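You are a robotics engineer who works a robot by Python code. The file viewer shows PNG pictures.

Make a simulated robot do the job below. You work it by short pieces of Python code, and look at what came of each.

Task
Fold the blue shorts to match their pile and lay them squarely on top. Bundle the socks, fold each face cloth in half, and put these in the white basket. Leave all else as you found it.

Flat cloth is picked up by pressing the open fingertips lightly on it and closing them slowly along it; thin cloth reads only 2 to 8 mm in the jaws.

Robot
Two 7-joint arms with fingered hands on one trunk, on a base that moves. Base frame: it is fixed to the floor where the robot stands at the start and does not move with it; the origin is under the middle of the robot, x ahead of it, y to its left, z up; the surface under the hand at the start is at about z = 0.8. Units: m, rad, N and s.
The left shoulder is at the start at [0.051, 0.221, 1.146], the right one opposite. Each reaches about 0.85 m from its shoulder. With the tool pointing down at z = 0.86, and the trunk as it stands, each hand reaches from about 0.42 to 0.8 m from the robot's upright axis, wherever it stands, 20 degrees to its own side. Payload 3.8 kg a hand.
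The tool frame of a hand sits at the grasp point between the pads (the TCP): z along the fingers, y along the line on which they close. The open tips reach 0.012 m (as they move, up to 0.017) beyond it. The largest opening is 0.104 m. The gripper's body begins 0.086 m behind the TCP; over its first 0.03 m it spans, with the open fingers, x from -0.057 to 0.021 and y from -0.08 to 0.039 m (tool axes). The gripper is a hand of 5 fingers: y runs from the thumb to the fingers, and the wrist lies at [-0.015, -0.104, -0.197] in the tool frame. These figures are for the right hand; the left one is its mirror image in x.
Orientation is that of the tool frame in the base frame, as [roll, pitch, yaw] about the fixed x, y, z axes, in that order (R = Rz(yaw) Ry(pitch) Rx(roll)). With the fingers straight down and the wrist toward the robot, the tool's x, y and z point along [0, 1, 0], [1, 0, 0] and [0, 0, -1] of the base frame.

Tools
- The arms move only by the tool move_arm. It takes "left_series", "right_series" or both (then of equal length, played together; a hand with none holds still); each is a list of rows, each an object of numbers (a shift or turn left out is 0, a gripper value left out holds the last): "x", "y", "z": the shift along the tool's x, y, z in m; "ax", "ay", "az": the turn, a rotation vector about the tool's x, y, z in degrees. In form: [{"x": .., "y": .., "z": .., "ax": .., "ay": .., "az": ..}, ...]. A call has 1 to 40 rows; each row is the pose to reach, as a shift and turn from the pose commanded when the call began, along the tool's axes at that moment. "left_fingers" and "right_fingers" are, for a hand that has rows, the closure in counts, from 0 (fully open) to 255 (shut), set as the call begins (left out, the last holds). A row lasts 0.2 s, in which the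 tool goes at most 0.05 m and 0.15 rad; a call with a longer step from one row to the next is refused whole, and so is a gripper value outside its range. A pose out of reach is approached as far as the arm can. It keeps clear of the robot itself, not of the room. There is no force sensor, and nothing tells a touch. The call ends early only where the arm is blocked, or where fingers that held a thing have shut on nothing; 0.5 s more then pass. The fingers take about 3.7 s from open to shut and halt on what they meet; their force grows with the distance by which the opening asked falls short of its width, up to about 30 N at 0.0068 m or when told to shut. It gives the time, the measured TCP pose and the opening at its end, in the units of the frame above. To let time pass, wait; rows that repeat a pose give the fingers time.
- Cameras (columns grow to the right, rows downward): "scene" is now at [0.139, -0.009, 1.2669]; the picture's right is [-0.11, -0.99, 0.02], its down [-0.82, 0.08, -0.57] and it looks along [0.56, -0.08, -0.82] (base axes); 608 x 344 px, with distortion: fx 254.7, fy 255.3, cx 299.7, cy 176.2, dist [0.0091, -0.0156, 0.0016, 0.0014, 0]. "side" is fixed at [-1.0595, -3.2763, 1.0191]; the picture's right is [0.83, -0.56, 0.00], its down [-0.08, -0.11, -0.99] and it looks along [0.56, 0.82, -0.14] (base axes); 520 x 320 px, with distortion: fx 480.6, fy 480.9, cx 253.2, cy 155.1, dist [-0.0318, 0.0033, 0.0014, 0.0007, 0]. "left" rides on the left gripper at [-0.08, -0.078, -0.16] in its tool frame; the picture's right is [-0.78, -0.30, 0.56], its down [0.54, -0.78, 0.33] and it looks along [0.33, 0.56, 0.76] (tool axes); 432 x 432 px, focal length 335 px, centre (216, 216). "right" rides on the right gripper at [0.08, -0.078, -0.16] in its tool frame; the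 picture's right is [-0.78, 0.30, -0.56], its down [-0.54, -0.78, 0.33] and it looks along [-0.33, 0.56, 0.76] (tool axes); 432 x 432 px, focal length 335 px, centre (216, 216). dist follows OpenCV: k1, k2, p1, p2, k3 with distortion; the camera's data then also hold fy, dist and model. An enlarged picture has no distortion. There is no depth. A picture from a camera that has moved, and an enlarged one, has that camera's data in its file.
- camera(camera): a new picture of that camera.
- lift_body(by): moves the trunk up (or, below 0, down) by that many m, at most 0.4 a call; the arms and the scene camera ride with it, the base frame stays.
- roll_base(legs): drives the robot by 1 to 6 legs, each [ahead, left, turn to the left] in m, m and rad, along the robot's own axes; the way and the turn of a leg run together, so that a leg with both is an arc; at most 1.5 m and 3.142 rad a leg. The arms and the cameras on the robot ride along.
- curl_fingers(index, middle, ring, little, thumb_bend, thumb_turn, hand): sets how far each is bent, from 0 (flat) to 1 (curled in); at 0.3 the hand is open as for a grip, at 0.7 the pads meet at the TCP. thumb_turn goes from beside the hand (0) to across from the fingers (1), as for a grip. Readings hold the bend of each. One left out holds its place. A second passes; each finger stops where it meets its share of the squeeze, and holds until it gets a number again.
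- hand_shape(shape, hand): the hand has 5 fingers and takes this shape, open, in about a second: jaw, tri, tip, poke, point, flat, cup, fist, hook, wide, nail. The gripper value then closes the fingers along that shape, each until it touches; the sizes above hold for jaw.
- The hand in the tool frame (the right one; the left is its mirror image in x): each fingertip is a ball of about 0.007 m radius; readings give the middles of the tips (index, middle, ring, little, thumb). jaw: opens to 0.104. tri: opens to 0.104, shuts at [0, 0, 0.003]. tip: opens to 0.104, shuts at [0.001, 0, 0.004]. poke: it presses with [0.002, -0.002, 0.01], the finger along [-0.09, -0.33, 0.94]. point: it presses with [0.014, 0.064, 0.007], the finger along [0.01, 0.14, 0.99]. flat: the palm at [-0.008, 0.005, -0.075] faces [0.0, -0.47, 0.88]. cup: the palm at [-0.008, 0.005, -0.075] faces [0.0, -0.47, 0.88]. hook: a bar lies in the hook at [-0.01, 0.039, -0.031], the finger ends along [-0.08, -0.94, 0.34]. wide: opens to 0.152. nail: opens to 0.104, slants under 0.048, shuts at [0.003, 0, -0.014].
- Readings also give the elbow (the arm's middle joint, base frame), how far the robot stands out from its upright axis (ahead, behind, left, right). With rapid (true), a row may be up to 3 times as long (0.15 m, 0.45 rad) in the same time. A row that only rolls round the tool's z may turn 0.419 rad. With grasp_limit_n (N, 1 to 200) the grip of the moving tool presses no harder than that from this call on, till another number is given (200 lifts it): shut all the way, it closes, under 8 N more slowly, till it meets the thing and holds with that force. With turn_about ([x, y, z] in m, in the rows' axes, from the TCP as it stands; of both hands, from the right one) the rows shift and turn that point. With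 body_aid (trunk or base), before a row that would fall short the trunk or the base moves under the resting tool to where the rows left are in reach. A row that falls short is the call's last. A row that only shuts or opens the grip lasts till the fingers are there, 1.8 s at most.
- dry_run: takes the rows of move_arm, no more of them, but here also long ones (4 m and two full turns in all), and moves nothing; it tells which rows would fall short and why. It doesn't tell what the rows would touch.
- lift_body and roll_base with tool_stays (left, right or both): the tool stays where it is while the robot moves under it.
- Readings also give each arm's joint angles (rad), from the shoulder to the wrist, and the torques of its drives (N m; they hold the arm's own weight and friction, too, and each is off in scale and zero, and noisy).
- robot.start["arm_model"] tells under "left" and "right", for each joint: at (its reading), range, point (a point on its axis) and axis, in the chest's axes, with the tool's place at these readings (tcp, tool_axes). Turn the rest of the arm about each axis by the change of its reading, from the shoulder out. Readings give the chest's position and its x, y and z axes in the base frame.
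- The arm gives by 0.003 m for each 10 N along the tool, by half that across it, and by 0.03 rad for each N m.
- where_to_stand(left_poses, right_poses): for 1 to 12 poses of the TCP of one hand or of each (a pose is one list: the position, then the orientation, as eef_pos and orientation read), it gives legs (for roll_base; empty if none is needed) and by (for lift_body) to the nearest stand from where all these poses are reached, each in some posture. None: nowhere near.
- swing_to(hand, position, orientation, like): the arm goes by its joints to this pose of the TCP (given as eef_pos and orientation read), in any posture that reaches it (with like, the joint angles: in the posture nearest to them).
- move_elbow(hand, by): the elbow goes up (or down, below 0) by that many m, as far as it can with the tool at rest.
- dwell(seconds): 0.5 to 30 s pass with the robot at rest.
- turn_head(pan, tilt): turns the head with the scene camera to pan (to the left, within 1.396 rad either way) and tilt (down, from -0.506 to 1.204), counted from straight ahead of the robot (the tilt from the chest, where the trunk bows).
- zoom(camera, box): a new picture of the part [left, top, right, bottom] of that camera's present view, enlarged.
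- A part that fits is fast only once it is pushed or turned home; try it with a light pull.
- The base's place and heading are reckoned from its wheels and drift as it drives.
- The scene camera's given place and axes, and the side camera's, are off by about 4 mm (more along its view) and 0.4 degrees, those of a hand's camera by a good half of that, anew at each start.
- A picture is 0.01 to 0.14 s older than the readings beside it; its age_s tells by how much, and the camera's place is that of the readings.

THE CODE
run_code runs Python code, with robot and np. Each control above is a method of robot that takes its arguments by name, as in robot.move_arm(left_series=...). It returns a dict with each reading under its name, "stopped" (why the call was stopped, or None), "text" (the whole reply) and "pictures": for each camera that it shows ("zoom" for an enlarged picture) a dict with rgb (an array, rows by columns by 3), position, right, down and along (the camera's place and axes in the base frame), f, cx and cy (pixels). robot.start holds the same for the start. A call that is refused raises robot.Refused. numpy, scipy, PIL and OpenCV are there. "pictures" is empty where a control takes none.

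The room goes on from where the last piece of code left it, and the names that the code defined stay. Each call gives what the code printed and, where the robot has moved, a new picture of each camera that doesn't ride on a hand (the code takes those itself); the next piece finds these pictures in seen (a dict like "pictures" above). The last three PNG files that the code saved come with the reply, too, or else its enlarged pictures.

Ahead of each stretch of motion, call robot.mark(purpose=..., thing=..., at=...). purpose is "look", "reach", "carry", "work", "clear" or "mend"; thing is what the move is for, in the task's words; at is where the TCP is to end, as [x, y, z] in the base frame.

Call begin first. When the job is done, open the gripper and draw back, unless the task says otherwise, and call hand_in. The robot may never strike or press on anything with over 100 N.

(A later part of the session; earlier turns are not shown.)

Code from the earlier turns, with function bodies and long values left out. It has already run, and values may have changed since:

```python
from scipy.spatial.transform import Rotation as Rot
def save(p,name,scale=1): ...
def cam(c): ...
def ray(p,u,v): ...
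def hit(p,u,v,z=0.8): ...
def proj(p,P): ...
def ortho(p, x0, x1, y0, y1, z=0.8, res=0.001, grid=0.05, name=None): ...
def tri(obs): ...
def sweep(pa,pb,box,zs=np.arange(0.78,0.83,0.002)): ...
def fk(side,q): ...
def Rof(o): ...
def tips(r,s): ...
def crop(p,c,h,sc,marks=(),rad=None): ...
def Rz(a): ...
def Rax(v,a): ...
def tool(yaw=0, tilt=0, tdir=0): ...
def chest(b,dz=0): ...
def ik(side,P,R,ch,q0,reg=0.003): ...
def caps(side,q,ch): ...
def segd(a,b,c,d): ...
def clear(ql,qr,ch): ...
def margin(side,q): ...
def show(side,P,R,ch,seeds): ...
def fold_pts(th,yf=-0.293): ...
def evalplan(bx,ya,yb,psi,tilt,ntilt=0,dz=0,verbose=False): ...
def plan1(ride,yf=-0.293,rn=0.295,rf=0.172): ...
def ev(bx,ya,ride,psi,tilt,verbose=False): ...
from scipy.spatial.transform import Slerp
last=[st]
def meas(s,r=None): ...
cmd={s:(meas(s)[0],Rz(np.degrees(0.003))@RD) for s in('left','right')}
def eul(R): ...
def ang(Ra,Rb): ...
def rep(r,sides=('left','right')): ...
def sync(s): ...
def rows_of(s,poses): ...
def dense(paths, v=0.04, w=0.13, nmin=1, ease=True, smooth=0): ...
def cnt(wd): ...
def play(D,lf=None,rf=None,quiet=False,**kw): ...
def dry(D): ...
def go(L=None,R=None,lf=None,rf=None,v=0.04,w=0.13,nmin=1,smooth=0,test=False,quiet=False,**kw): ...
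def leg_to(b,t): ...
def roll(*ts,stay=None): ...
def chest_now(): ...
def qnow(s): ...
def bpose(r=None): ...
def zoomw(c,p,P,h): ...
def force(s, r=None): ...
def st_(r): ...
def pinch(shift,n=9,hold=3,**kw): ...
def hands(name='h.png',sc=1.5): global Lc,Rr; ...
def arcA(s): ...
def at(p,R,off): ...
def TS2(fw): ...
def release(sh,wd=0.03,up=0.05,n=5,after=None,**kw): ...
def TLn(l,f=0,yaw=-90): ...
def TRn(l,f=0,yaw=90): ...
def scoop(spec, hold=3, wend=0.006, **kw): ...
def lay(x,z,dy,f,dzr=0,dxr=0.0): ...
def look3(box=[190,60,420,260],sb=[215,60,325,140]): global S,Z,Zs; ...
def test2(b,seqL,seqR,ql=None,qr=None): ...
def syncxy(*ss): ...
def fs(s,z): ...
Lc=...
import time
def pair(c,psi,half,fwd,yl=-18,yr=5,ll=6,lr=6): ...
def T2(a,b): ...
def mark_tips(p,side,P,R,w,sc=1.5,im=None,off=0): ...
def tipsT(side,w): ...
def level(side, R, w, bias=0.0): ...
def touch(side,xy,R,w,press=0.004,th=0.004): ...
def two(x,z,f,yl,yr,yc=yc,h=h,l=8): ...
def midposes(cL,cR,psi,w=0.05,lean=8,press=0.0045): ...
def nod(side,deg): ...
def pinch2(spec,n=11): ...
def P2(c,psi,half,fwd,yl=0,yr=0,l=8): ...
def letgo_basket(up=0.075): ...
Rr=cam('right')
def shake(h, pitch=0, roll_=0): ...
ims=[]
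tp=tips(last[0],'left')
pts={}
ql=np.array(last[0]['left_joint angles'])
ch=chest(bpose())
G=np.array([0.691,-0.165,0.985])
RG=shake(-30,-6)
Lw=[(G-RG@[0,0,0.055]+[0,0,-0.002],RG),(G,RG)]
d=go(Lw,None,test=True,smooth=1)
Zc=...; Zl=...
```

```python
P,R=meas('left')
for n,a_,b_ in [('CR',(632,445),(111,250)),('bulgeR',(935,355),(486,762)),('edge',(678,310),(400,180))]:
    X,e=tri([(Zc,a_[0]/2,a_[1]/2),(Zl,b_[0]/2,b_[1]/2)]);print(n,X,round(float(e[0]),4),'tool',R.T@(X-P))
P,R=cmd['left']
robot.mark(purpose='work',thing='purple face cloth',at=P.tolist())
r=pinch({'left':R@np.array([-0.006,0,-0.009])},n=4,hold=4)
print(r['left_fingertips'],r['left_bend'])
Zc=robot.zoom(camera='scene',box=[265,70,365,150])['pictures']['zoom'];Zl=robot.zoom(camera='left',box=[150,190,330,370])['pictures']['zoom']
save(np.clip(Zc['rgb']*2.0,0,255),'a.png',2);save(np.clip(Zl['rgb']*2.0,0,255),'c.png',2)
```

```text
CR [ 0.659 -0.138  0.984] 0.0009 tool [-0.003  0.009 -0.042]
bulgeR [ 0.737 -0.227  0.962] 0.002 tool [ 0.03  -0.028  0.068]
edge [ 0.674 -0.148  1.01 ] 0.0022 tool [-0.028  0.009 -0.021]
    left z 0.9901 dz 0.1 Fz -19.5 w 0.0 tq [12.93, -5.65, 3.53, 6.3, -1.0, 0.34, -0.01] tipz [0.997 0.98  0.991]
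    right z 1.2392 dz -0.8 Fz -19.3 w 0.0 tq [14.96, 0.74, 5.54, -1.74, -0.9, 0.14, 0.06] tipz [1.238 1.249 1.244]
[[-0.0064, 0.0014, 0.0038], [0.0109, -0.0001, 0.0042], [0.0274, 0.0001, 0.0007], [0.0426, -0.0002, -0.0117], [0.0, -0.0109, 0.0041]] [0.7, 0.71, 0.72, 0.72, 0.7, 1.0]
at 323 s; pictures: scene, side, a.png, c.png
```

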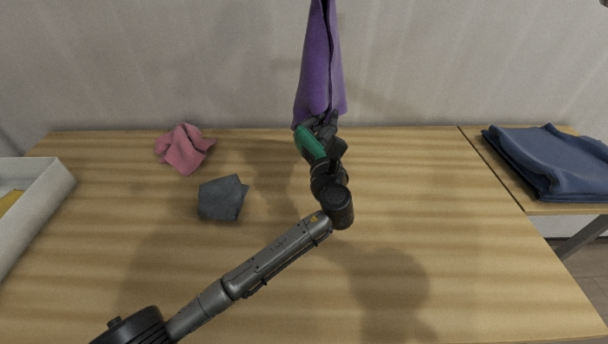

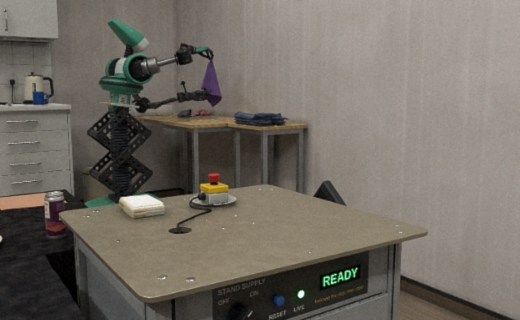

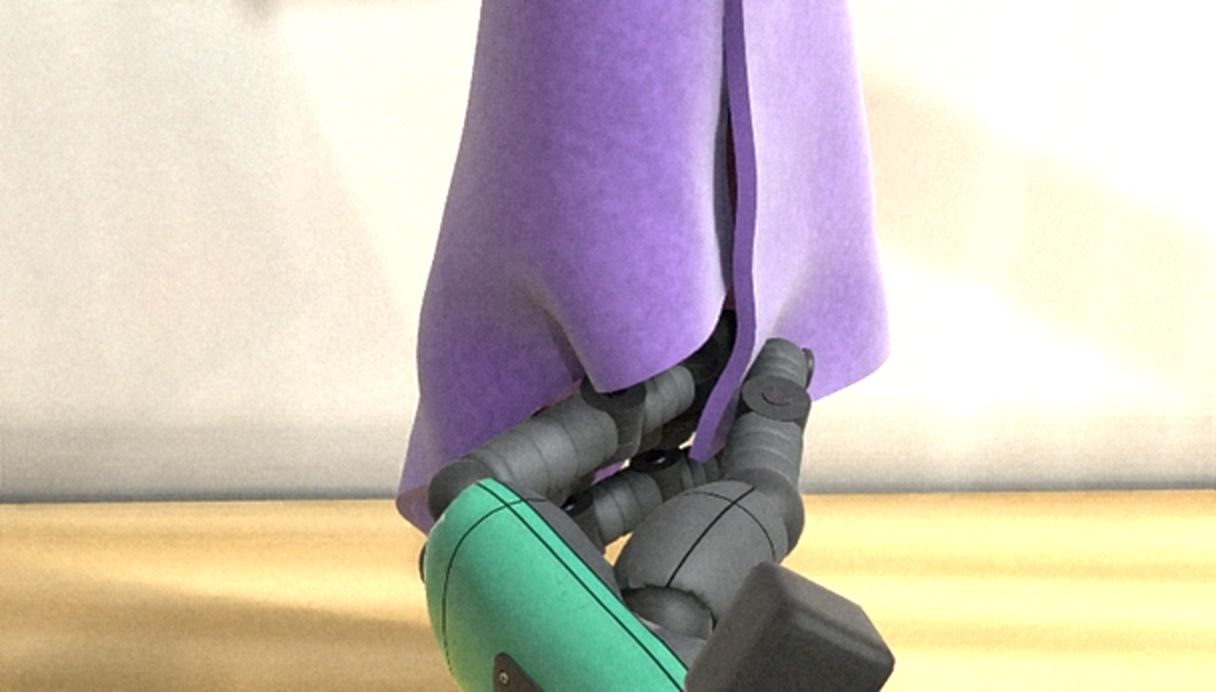

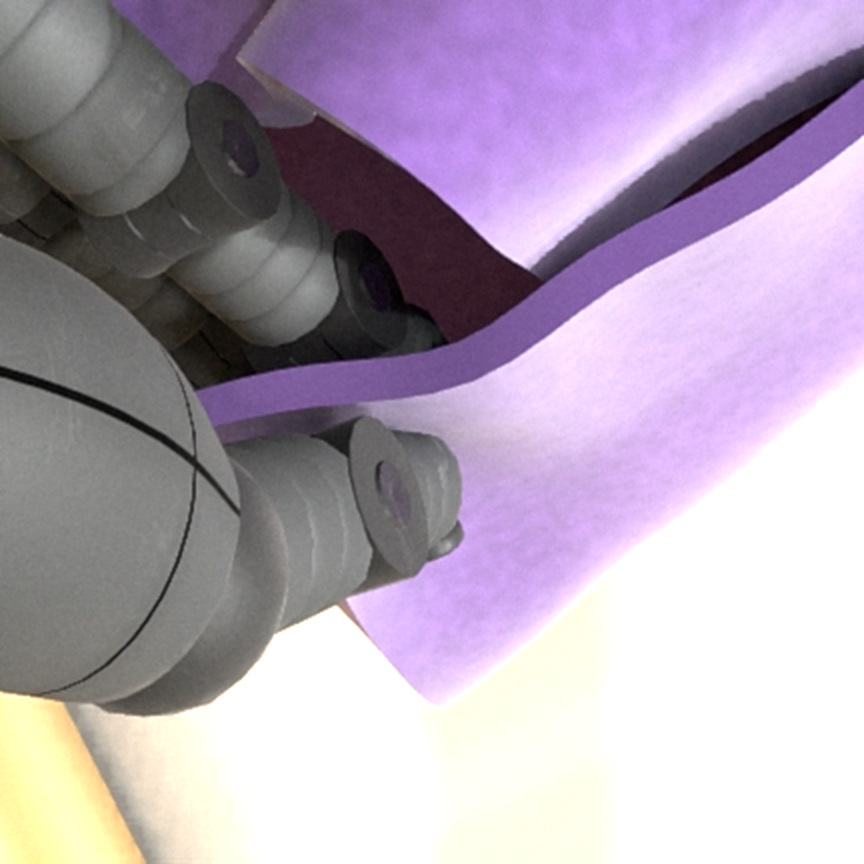

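```python
RLf=TLn(0,22,-12);RLf=Rax([0,-1,0],22)@tool(-12,14,-90);RRf=Rax([0,-1,0],22)@tool(-32,5,90)
sl=Slerp([0,1],Rot.from_matrix([cmd['left'][1],RLf]));sr=Slerp([0,1],Rot.from_matrix([cmd['right'][1],RRf]))
Lw=[((0.667,-0.09,1.012),sl(0.25).as_matrix()),((0.68,-0.055,1.06),sl(0.62).as_matrix()),((0.715,-0.06,1.11),RLf)]
Rw=[((0.705,-0.175,1.23),sr(0.3).as_matrix()),((0.712,-0.245,1.19),sr(0.65).as_matrix()),((0.725,-0.293,1.115),RRf)]
test2(np.r_[bpose()[:2],np.degrees(bpose()[2])],Lw,Rw,np.array(last[0]['left_joint angles']),np.array(last[0]['right_joint angles']))
d=go(Lw,Rw,test=True,smooth=1)
if 'every row is in reach' in d['text']:
    robot.mark(purpose='work',thing='purple face cloth',at=list(Lw[-1][0]))
    r=go(Lw,Rw,v=0.03,w=0.11,smooth=1)
    print(r['left_fingertips'],r['right_fingertips'])
    hands()
    Z=robot.zoom(camera='scene',box=[230,10,450,180])['pictures']['zoom'];save(np.clip(Z['rgb']*1.8,0,255),'a.png',2)
    Zs=robot.zoom(camera='side',box=[175,50,285,135])['pictures']['zoom'];save(np.clip(Zs['rgb']*1.6,0,255),'s.png',2)
```

```text
[ 0.059 -0.086 -1.593] L [ 0.66  0.41 -0.87  1.94 -0.67 -1.    2.42] 0.0 R [ 2.    0.56 -1.42  1.69  0.63 -1.39  1.38] 0.0 [0.172 0.15 ]
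   [ 0.059 -0.086 -1.593] L [ 1.06  0.72 -0.92  2.01  0.14 -0.97  1.69] 0.0 R [ 1.95  0.68 -1.39  1.67  0.74 -1.42  1.4 ] 0.0 [0.133 0.203]
   [ 0.059 -0.086 -1.593] L [ 1.57  0.6  -1.11  1.66  0.81 -1.09  0.87] 0.0 R [ 1.84  0.74 -1.4   1.61  0.8  -1.4   1.46] 0.0 [0.086 0.243]
15 rows: every row is in reach
left fingertips at the last pose, as now bent (base frame): [[0.717, -0.069, 1.107], [0.719, -0.053, 1.104], [0.723, -0.035, 1.105], [0.724, -0.018, 1.114], [0.707, -0.062, 1.102]]
right fingertips at the last pose, as now bent (base frame): [[0.728, -0.29, 1.114], [0.736, -0.314, 1.113], [0.717, -0.321, 1.108], [0.706, -0.335, 1.116], [0.729, -0.301, 1.115]]
t 328.6 stopped None base [ 0.059 -0.086 -0.028] chest z 1.1509
  L [ 0.715 -0.062  1.109] err mm [ 0.3 -2.4 -0.8] rot 0.005 w 0.0 q [ 1.56  0.6  -1.1   1.66  0.8  -1.09  0.87] elb [0.375 0.269 1.12 ]
  R [ 0.725 -0.294  1.114] err mm [ 0.3 -1.1 -0.8] rot 0.008 w 0.0 q [ 1.86  0.75 -1.42  1.61  0.81 -1.38  1.47] elb [ 0.33  -0.491  1.183]
[[-0.0061, 0.0029, 0.004], [0.0102, -0.0004, 0.0045], [0.0274, 0.0001, 0.0007], [0.0426, -0.0002, -0.0117], [-0.0009, -0.0091, 0.0032]] [[0.0048, 0.0001, 0.002], [-0.0119, 0.0185, 0.0052], [-0.0271, 0.0055, 0.0001], [-0.0436, 0.0067, -0.0121], [-0.0041, 0.0076, -0.0003]]
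at 330 s; pictures: scene, side, h.png, a.png, s.png
```

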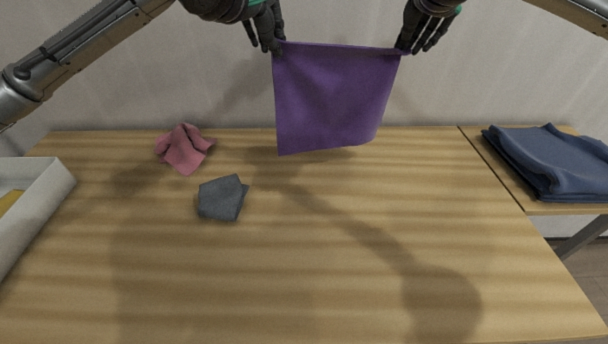

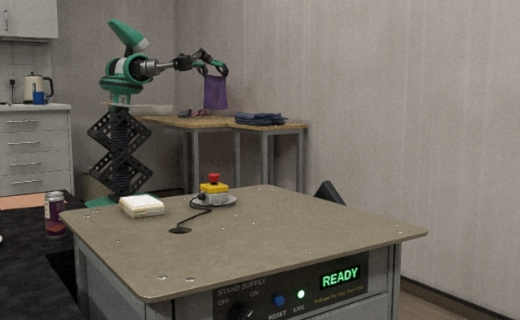

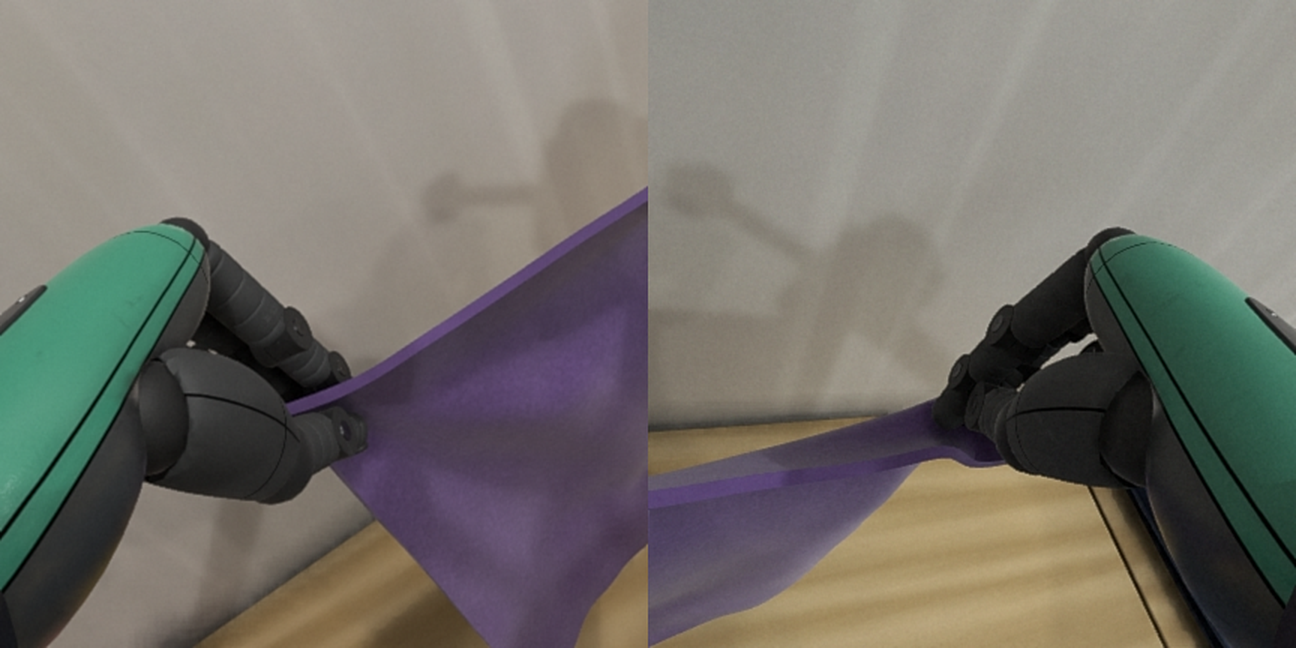

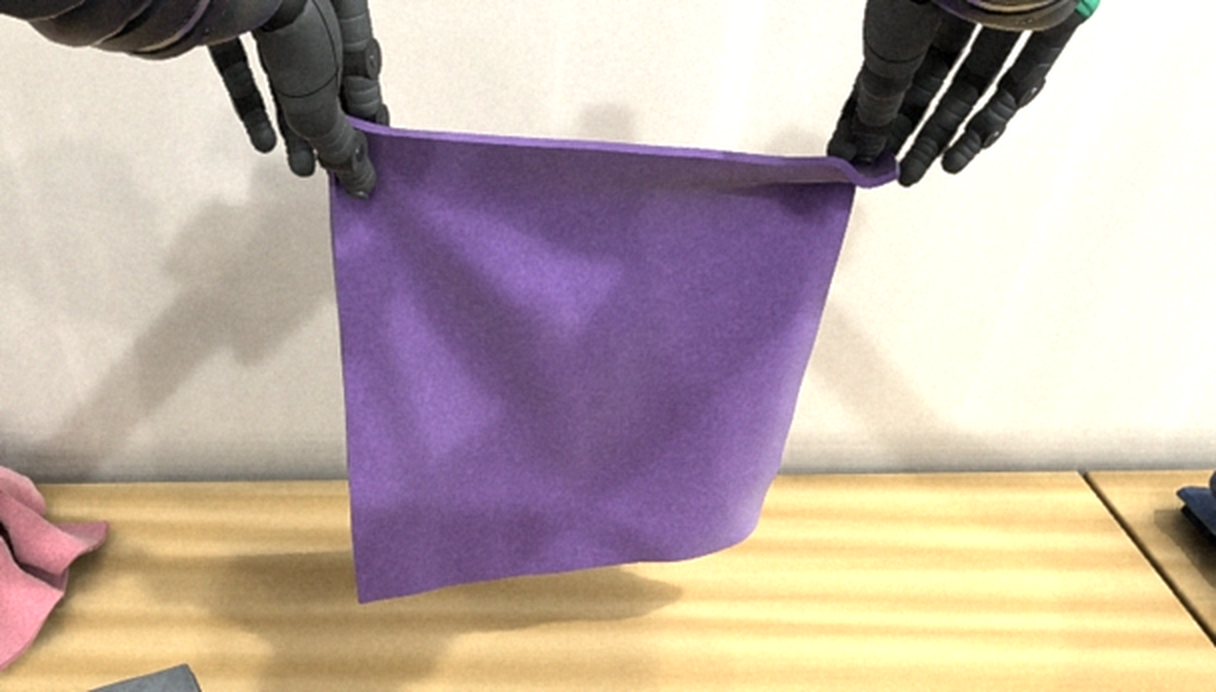

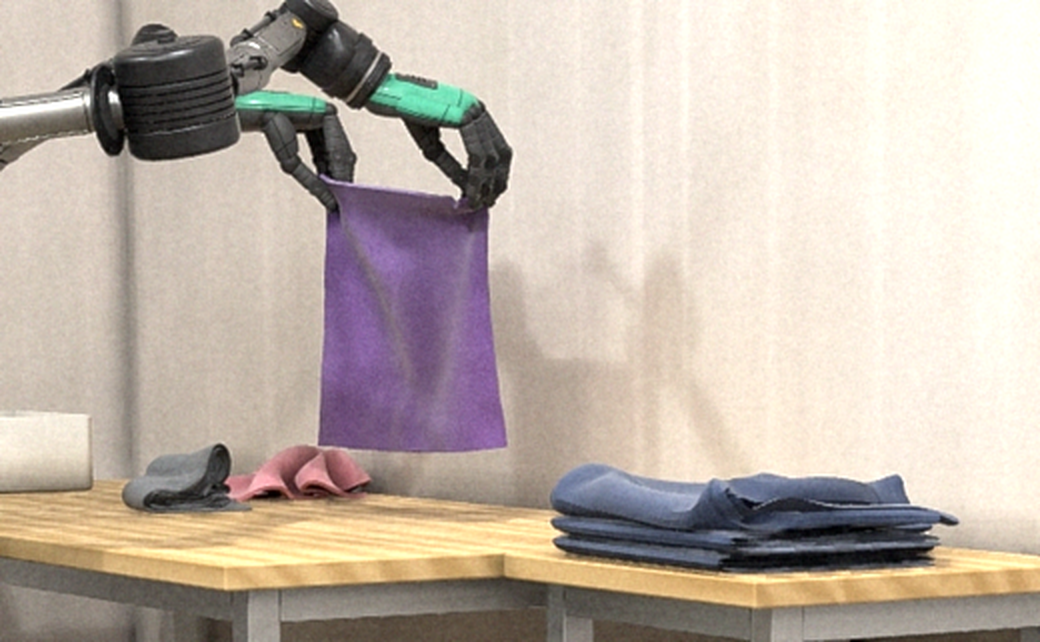

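```python
def two2(x,z,f,yl=-12,yr=-32,ll=14,lr=5,dy=0): return ((x-0.008,-0.06+dy,z),Rax([0,-1,0],f)@tool(yl,ll,-90)),((x,-0.296+dy,z+0.005),Rax([0,-1,0],f)@tool(yr,lr,90))
seq=[two2(0.73,1.065,24),two2(0.69,1.015,22),two2(0.61,0.945,18),two2(0.53,0.88,14),two2(0.48,0.835,12)]
Lw=[s[0] for s in seq];Rw=[s[1] for s in seq]
d=go(Lw,Rw,test=True,smooth=1)
if 'every row is in reach' in d['text']:
    robot.mark(purpose='work',thing='purple face cloth',at=list(Lw[-1][0]))
    r=go(Lw,Rw,v=0.028,smooth=1)
    hands()
    Z=robot.zoom(camera='scene',box=[200,110,450,300])['pictures']['zoom'];save(np.clip(Z['rgb']*1.6,0,255),'a.png',2)
    Zs=robot.zoom(camera='side',box=[165,80,255,140])['pictures']['zoom'];save(np.clip(Zs['rgb']*1.6,0,255),'s.png',2)
```

```text
11 rows: every row is in reach
left fingertips at the last pose, as now bent (base frame): [[0.473, -0.069, 0.834], [0.473, -0.053, 0.829], [0.478, -0.036, 0.83], [0.48, -0.019, 0.839], [0.463, -0.062, 0.831]]
right fingertips at the last pose, as now bent (base frame): [[0.483, -0.293, 0.838], [0.491, -0.317, 0.835], [0.471, -0.324, 0.834], [0.462, -0.338, 0.844], [0.485, -0.305, 0.84]]
t 335.2 stopped None base [ 0.058 -0.086 -0.028] chest z 1.1511
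  L [ 0.47  -0.063  0.836] err mm [-1.7 -2.6  0.5] rot 0.003 w 0.0 q [ 0.91  0.91 -1.37  2.37  0.08 -1.16  1.44] elb [0.266 0.343 1.004]
  R [ 0.48  -0.297  0.839] err mm [-0.4 -0.7 -0.6] rot 0.005 w 0.0 q [ 1.36  1.18 -1.72  2.42  0.32 -1.47  2.01] elb [ 0.225 -0.57   1.094]
at 335 s; pictures: scene, side, h.png, a.png, s.png
```

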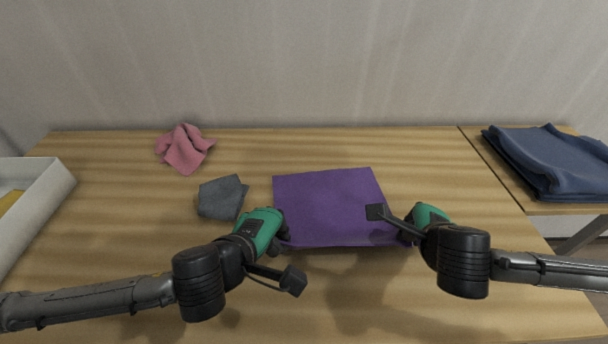

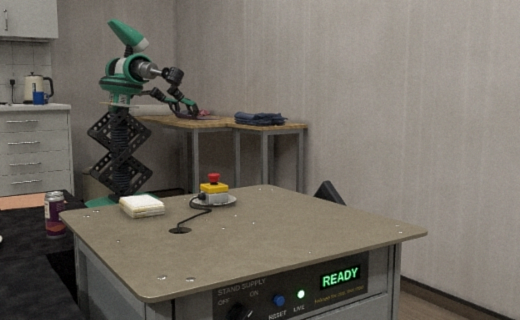

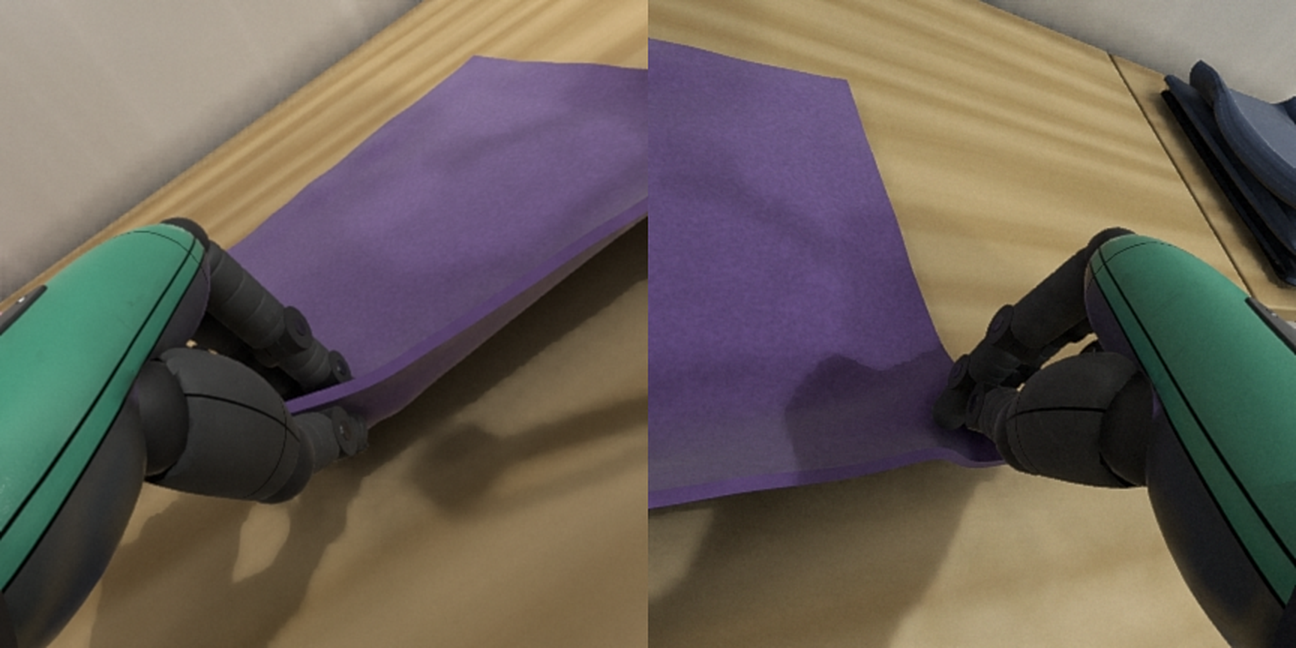

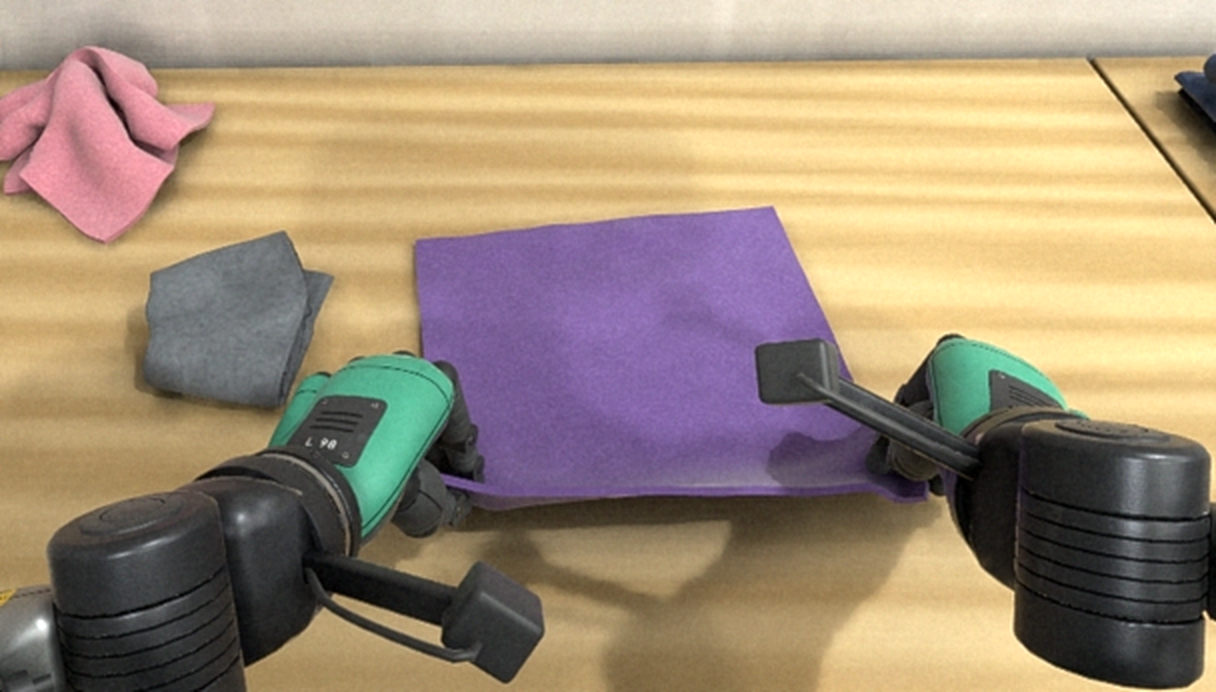

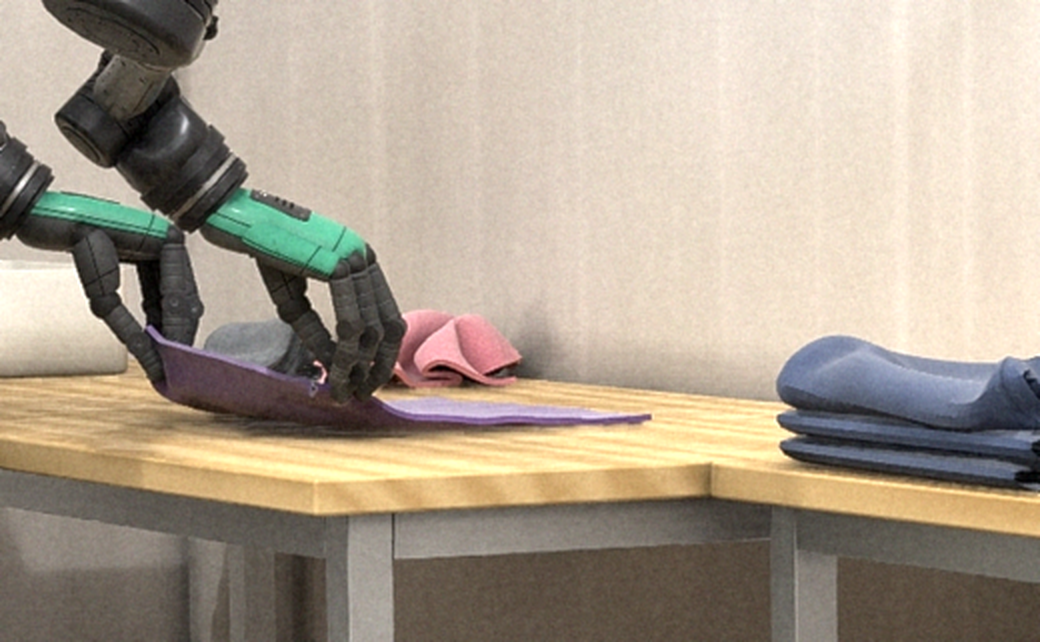

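```python
robot.mark(purpose='clear',thing='purple face cloth',at=[0.52,-0.03,0.925])
PL,RL=cmd['left'];PR,RR=cmd['right']
a,b=pair((0.525,-0.17,0.925),6,0.13,0,-4,0,8,8)
pre_={'left':[(PL+[-0.005*i,0.001*i,0.001*i],RL) for i in range(1,6)],'right':[(PR+[-0.002*i,-0.002*i,0.002*i],RR) for i in range(1,6)]}
keep=dict(cmd)
for s in cmd: cmd[s]=pre_[s][-1]
D=dense({'left':[(cmd['left'][0]+[0,0.005,0.05],RL),a],'right':[(cmd['right'][0]+[0,-0.005,0.045],RR),b]},v=0.025,w=0.12,smooth=1)
cmd.update(keep);D={s:pre_[s]+D[s] for s in D}
d=dry(D)
if 'every row is in reach' in d['text']:
    r=play(D,lf=cnt(0.05),rf=cnt(0.05))
    hands()
    Z=robot.zoom(camera='scene',box=[200,110,450,300])['pictures']['zoom'];save(np.clip(Z['rgb']*1.6,0,255),'a.png',2)
    B=(0.40,0.76,-0.35,0.01)
    o=np.hstack([ortho(Z,*B,0.803,0.0008),ortho(Lc,*B,0.801,0.0008),ortho(Rr,*B,0.809,0.0008)]);save(np.clip(o*1.4,0,255),'b.png',1)
```

```text
14 rows: left hand would fall short: row 8 (row 8: joint 4 at its end (1 is at the shoulder); short by 0.017 m and 0.035 rad; another posture of the arm reaches the last pose; with body_aid the robot looks for a place from which the rows are in reach)
left fingertips at the last pose, as now bent (base frame): [[0.514, -0.05, 0.922], [0.509, -0.033, 0.92], [0.51, -0.015, 0.921], [0.51, 0.002, 0.931], [0.502, -0.044, 0.922]]
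right fingertips at the last pose, as now bent (base frame): [[0.538, -0.295, 0.923], [0.559, -0.31, 0.918], [0.547, -0.327, 0.919], [0.55, -0.344, 0.93], [0.547, -0.304, 0.925]]
at 335 s; pictures: scene, side
```

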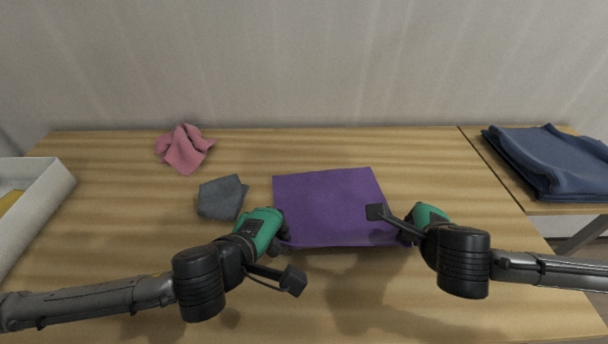

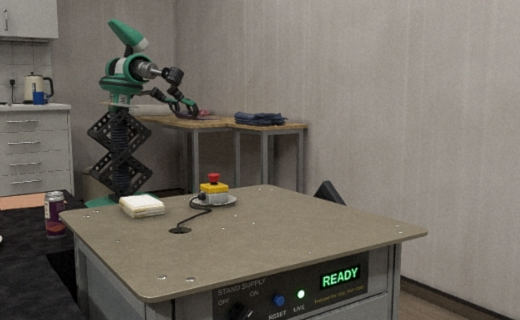

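```python
RLv=Rax([0,-1,0],2)@tool(-12,12,-90);sl=Slerp([0,1],Rot.from_matrix([RL,RLv]))
pre_={'left':[(PL+[-0.003*i,0.001*i,0.001*i],sl(i/6).as_matrix()) for i in range(1,6)],'right':[(PR+[-0.002*i,-0.002*i,0.002*i],RR) for i in range(1,6)]}
keep=dict(cmd)
for s in cmd: cmd[s]=pre_[s][-1]
D=dense({'left':[(cmd['left'][0]+[0.008,0.008,0.045],RLv),a],'right':[(cmd['right'][0]+[0.005,-0.005,0.045],Slerp([0,1],Rot.from_matrix([RR,b[1]]))(0.3).as_matrix()),b]},v=0.025,w=0.12,smooth=1)
cmd.update(keep);D={s:pre_[s]+D[s] for s in D}
d=dry(D)
if 'every row is in reach' in d['text']:
    r=play(D,lf=cnt(0.05),rf=cnt(0.05))
    hands()
    Z=robot.zoom(camera='scene',box=[200,110,450,300])['pictures']['zoom'];save(np.clip(Z['rgb']*1.6,0,255),'a.png',2)
    B=(0.40,0.76,-0.35,0.01)
    o=np.hstack([ortho(Z,*B,0.803,0.0008),ortho(Lc,*B,0.801,0.0008),ortho(Rr,*B,0.809,0.0008)]);save(np.clip(o*1.4,0,255),'b.png',1)
```

```text
12 rows: every row is in reach
left fingertips at the last pose, as now bent (base frame): [[0.514, -0.05, 0.922], [0.509, -0.033, 0.92], [0.51, -0.015, 0.921], [0.51, 0.002, 0.931], [0.502, -0.044, 0.922]]
right fingertips at the last pose, as now bent (base frame): [[0.538, -0.295, 0.923], [0.559, -0.31, 0.918], [0.547, -0.327, 0.919], [0.55, -0.344, 0.93], [0.547, -0.304, 0.925]]
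t 338.1 stopped None base [ 0.059 -0.085 -0.028] chest z 1.1511
  L [ 0.51  -0.043  0.925] err mm [-1.4 -1.9  0.4] rot 0.012 w 0.0502 q [ 1.2   0.76 -1.17  2.26  0.68 -1.59  1.41] elb [0.328 0.309 1.043]
  R [ 0.539 -0.301  0.924] err mm [ 0.1 -1.5 -1.1] rot 0.005 w 0.0495 q [ 1.62  1.29 -1.56  2.18  1.1  -0.98  0.93] elb [ 0.204 -0.584  1.136]
at 338 s; pictures: scene, side, h.png, a.png, b.png
```

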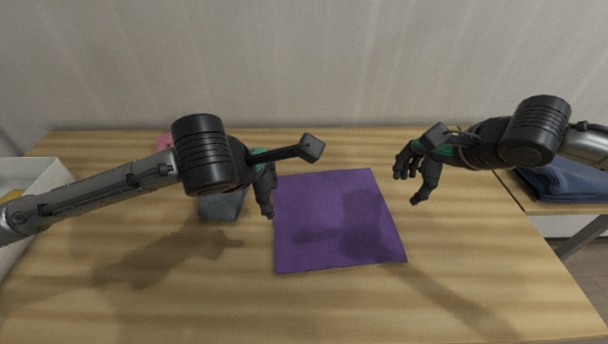

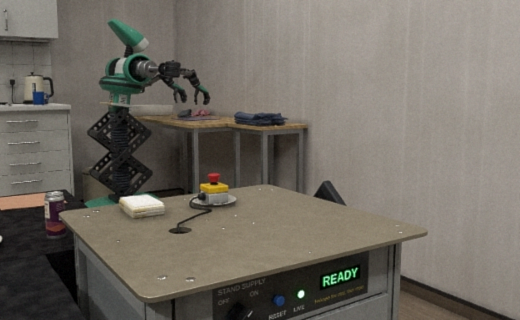

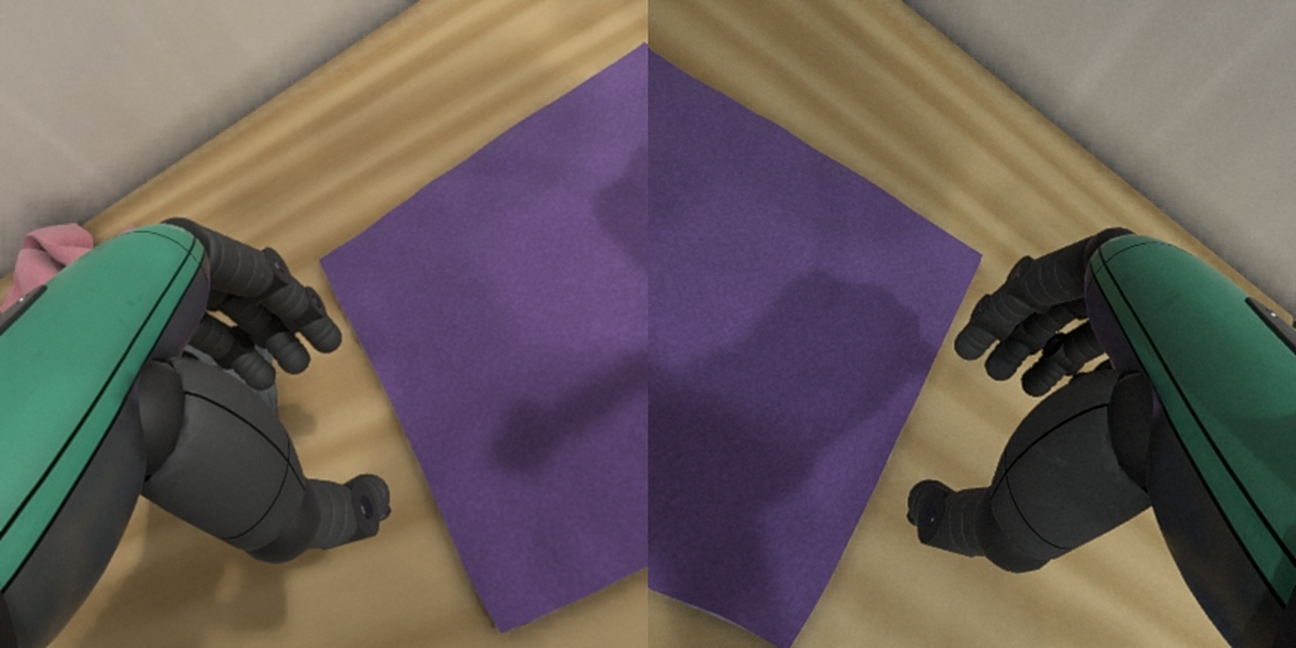

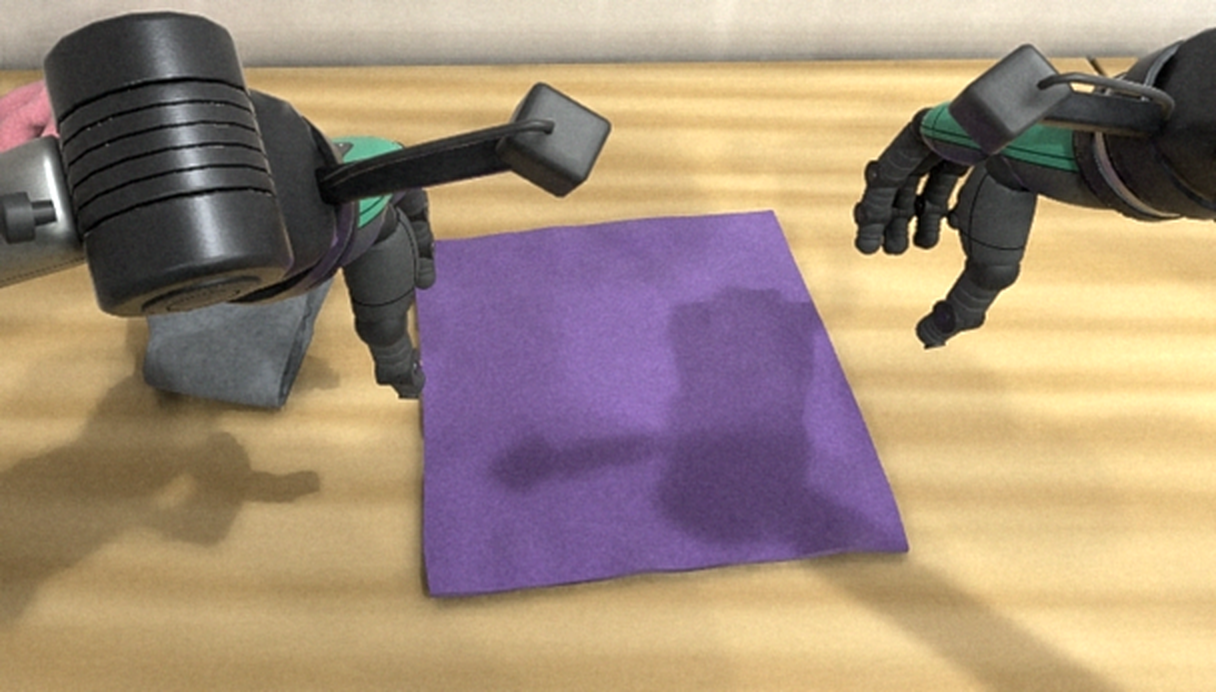

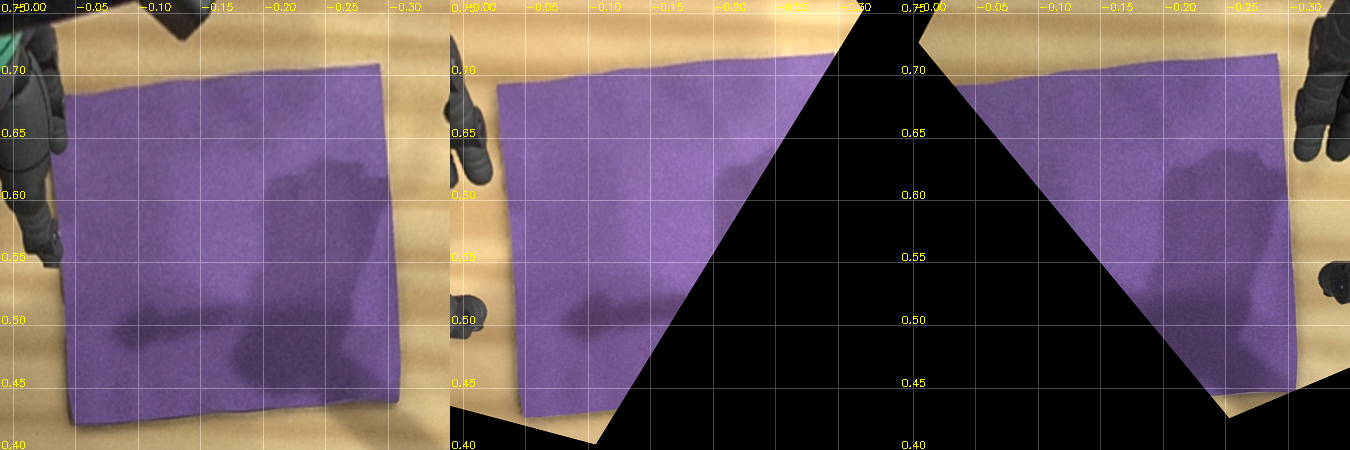

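```python
def midposes(cL,cR,psi,w=0.05,lean=8,press=0.005):
    RL=level('left',Rz(psi)@tool(0,lean,-90),w,-0.0012);RR=level('right',Rz(psi)@tool(0,lean,90),w,-0.0008)
    return (touch('left',cL,RL,w,press+0.0006),RL),(touch('right',cR,RR,w,press+0.0008),RR)
mL,mR=midposes((0.5615,-0.064),(0.580,-0.273),4.6)
print(mL[0],mR[0])
Lw=[(mL[0]+[0,0,0.03],mL[1]),mL];Rw=[(mR[0]+[0,0,0.03],mR[1]),mR]
d=go(Lw,Rw,test=True)
if 'every row is in reach' in d['text']:
    robot.mark(purpose='reach',thing='purple face cloth',at=mL[0].tolist())
    r=go(Lw,Rw,v=0.025,smooth=1);st_(r)
    dzs=[r[s+'_eef_pos'][2]-cmd[s][0][2] for s in cmd]
    if min(dzs)>0.002:
        robot.mark(purpose='work',thing='purple face cloth',at=mL[0].tolist())
        r=pinch2({'left':(0.2,0),'right':(0.1,0)},n=10)
    hands()
    Z=robot.zoom(camera='scene',box=[220,130,450,290])['pictures']['zoom'];save(np.clip(Z['rgb']*1.6,0,255),'a.png',2)
```

```text
[ 0.561 -0.064  0.807] [ 0.58  -0.273  0.815]
5 rows: every row is in reach
left fingertips at the last pose, as now bent (base frame): [[0.593, -0.07, 0.805], [0.591, -0.054, 0.802], [0.591, -0.036, 0.804], [0.59, -0.021, 0.814], [0.526, -0.069, 0.804]]
right fingertips at the last pose, as now bent (base frame): [[0.611, -0.265, 0.812], [0.613, -0.282, 0.81], [0.614, -0.299, 0.811], [0.618, -0.315, 0.821], [0.547, -0.276, 0.81]]
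t 339.9 stopped None base [ 0.057 -0.085 -0.028] chest z 1.1512
  L [ 0.559 -0.067  0.811] err mm [-2.  -2.6  4. ] rot 0.006 w 0.0505 q [ 1.1   0.62 -1.35  1.95  0.42 -1.35  1.47] elb [0.331 0.275 1.004]
  R [ 0.58  -0.274  0.819] err mm [ 0.2 -0.9  4.3] rot 0.009 w 0.0502 q [ 1.45  1.07 -1.68  1.96  0.75 -0.8   1.16] elb [ 0.255 -0.555  1.099]
    left z 0.8113 dz 4.0 Fz -16.2 w 0.0505 tq [9.76, 0.57, 5.04, 2.32, 0.03, -0.03, -0.14] tipz [0.809 0.806 0.807]
    right z 0.8192 dz 4.3 Fz -11.1 w 0.0502 tq [7.25, 2.09, 2.94, 2.05, 0.14, -0.04, 0.04] tipz [0.817 0.815 0.814]
    left z 0.8120 dz 4.7 Fz -14.3 w 0.0 tq [9.16, 0.93, 3.95, 2.09, -0.15, -0.13, -0.06] tipz [0.809 0.807 0.809]
    right z 0.8190 dz 4.1 Fz -11.0 w 0.0026 tq [7.31, 2.09, 2.9, 1.5, 0.11, -0.23, -0.01] tipz [0.816 0.815 0.816]
left [[-0.0059, 0.0034, 0.0038], [0.0108, 0.0067, 0.004], [0.0283, -0.0002, 0.0017], [0.0429, 0.0012, -0.0119], [-0.0006, -0.0134, 0.0031]] [0.7, 0.7, 0.71, 0.72, 0.68, 1.0]
right [[0.0072, 0.0009, 0.0037], [-0.0114, 0.0065, 0.0029], [-0.0279, 0.0002, -0.0003], [-0.0433, 0.0015, -0.0121], [-0.0008, -0.0168, 0.0025]] [0.7, 0.7, 0.72, 0.72, 0.64, 1.0]
at 343 s; pictures: scene, side, h.png, a.png
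```

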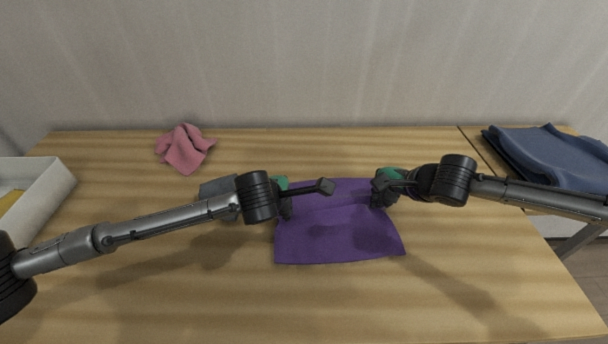

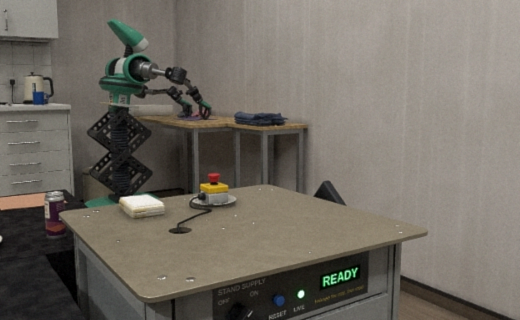

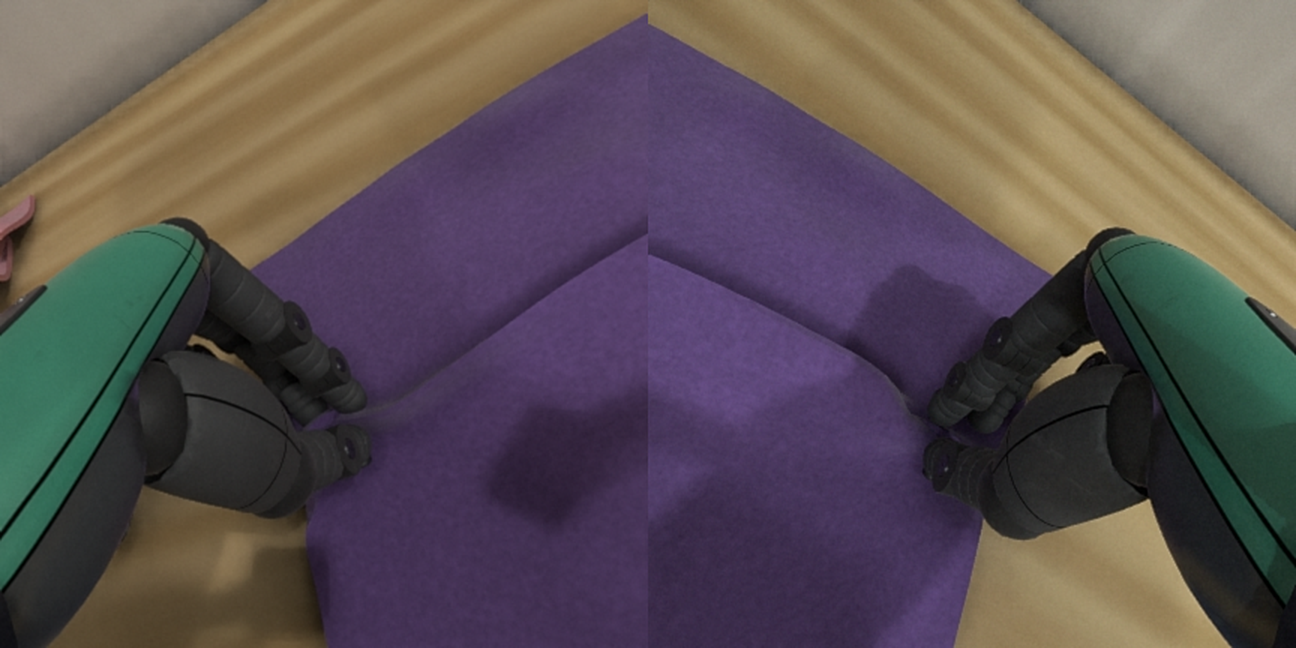

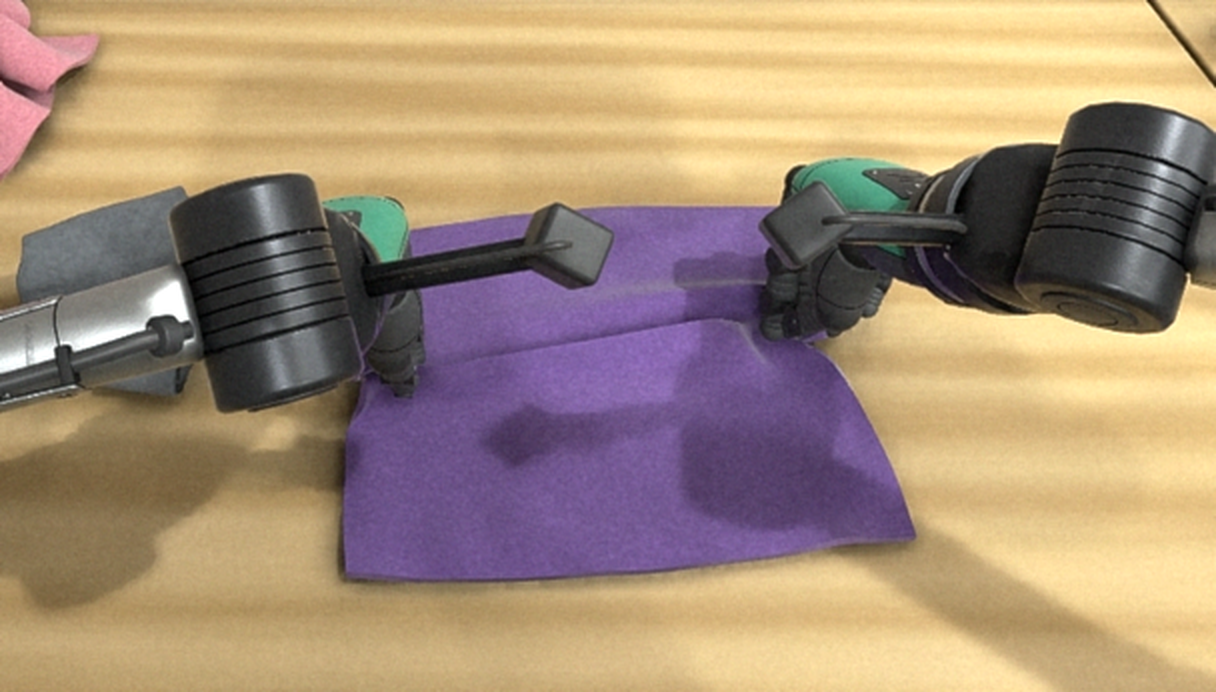

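```python
a,b=P2((0.60,-0.15,1.05),8,0.106,18,-3,0)
robot.mark(purpose='work',thing='purple face cloth',at=a[0].tolist())
Lw=[(cmd['left'][0]+[0,0,0.045],cmd['left'][1]),a];Rw=[(cmd['right'][0]+[0,0,0.045],cmd['right'][1]),b]
r=go(Lw,Rw,v=0.025,smooth=1)
for s in cmd: print(s,r[s+'_fingertips'])
hands()
Z=robot.zoom(camera='scene',box=[220,50,450,230])['pictures']['zoom'];save(np.clip(Z['rgb']*1.8,0,255),'a.png',2)
Zs=robot.zoom(camera='side',box=[165,60,255,130])['pictures']['zoom'];save(np.clip(Zs['rgb']*1.6,0,255),'s.png',2)
```

```text
t 345.7 stopped None base [ 0.059 -0.086 -0.028] chest z 1.1508
  L [ 0.586 -0.047  1.05 ] err mm [ 0.3 -1.9 -0.1] rot 0.006 w 0.0 q [ 1.44  0.65 -1.12  2.15  0.57 -1.66  1.34] elb [0.363 0.283 1.09 ]
  R [ 0.615 -0.257  1.055] err mm [-0.1 -1.8 -0.7] rot 0.004 w 0.0013 q [ 1.8   1.13 -1.48  2.08  1.03 -0.96  0.99] elb [ 0.246 -0.564  1.161]
left [[-0.0076, 0.003, 0.0045], [0.0095, 0.0051, 0.0045], [0.0283, -0.0002, 0.0017], [0.0429, 0.0012, -0.0119], [-0.0007, -0.0123, 0.0046]]
right [[0.0075, 0.0002, 0.0028], [-0.0108, 0.0062, 0.004], [-0.0272, 0.0051, -0.0005], [-0.0424, 0.005, -0.0118], [-0.0032, -0.0056, -0.0005]]
at 347 s; pictures: scene, side, h.png, a.png, s.png
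```

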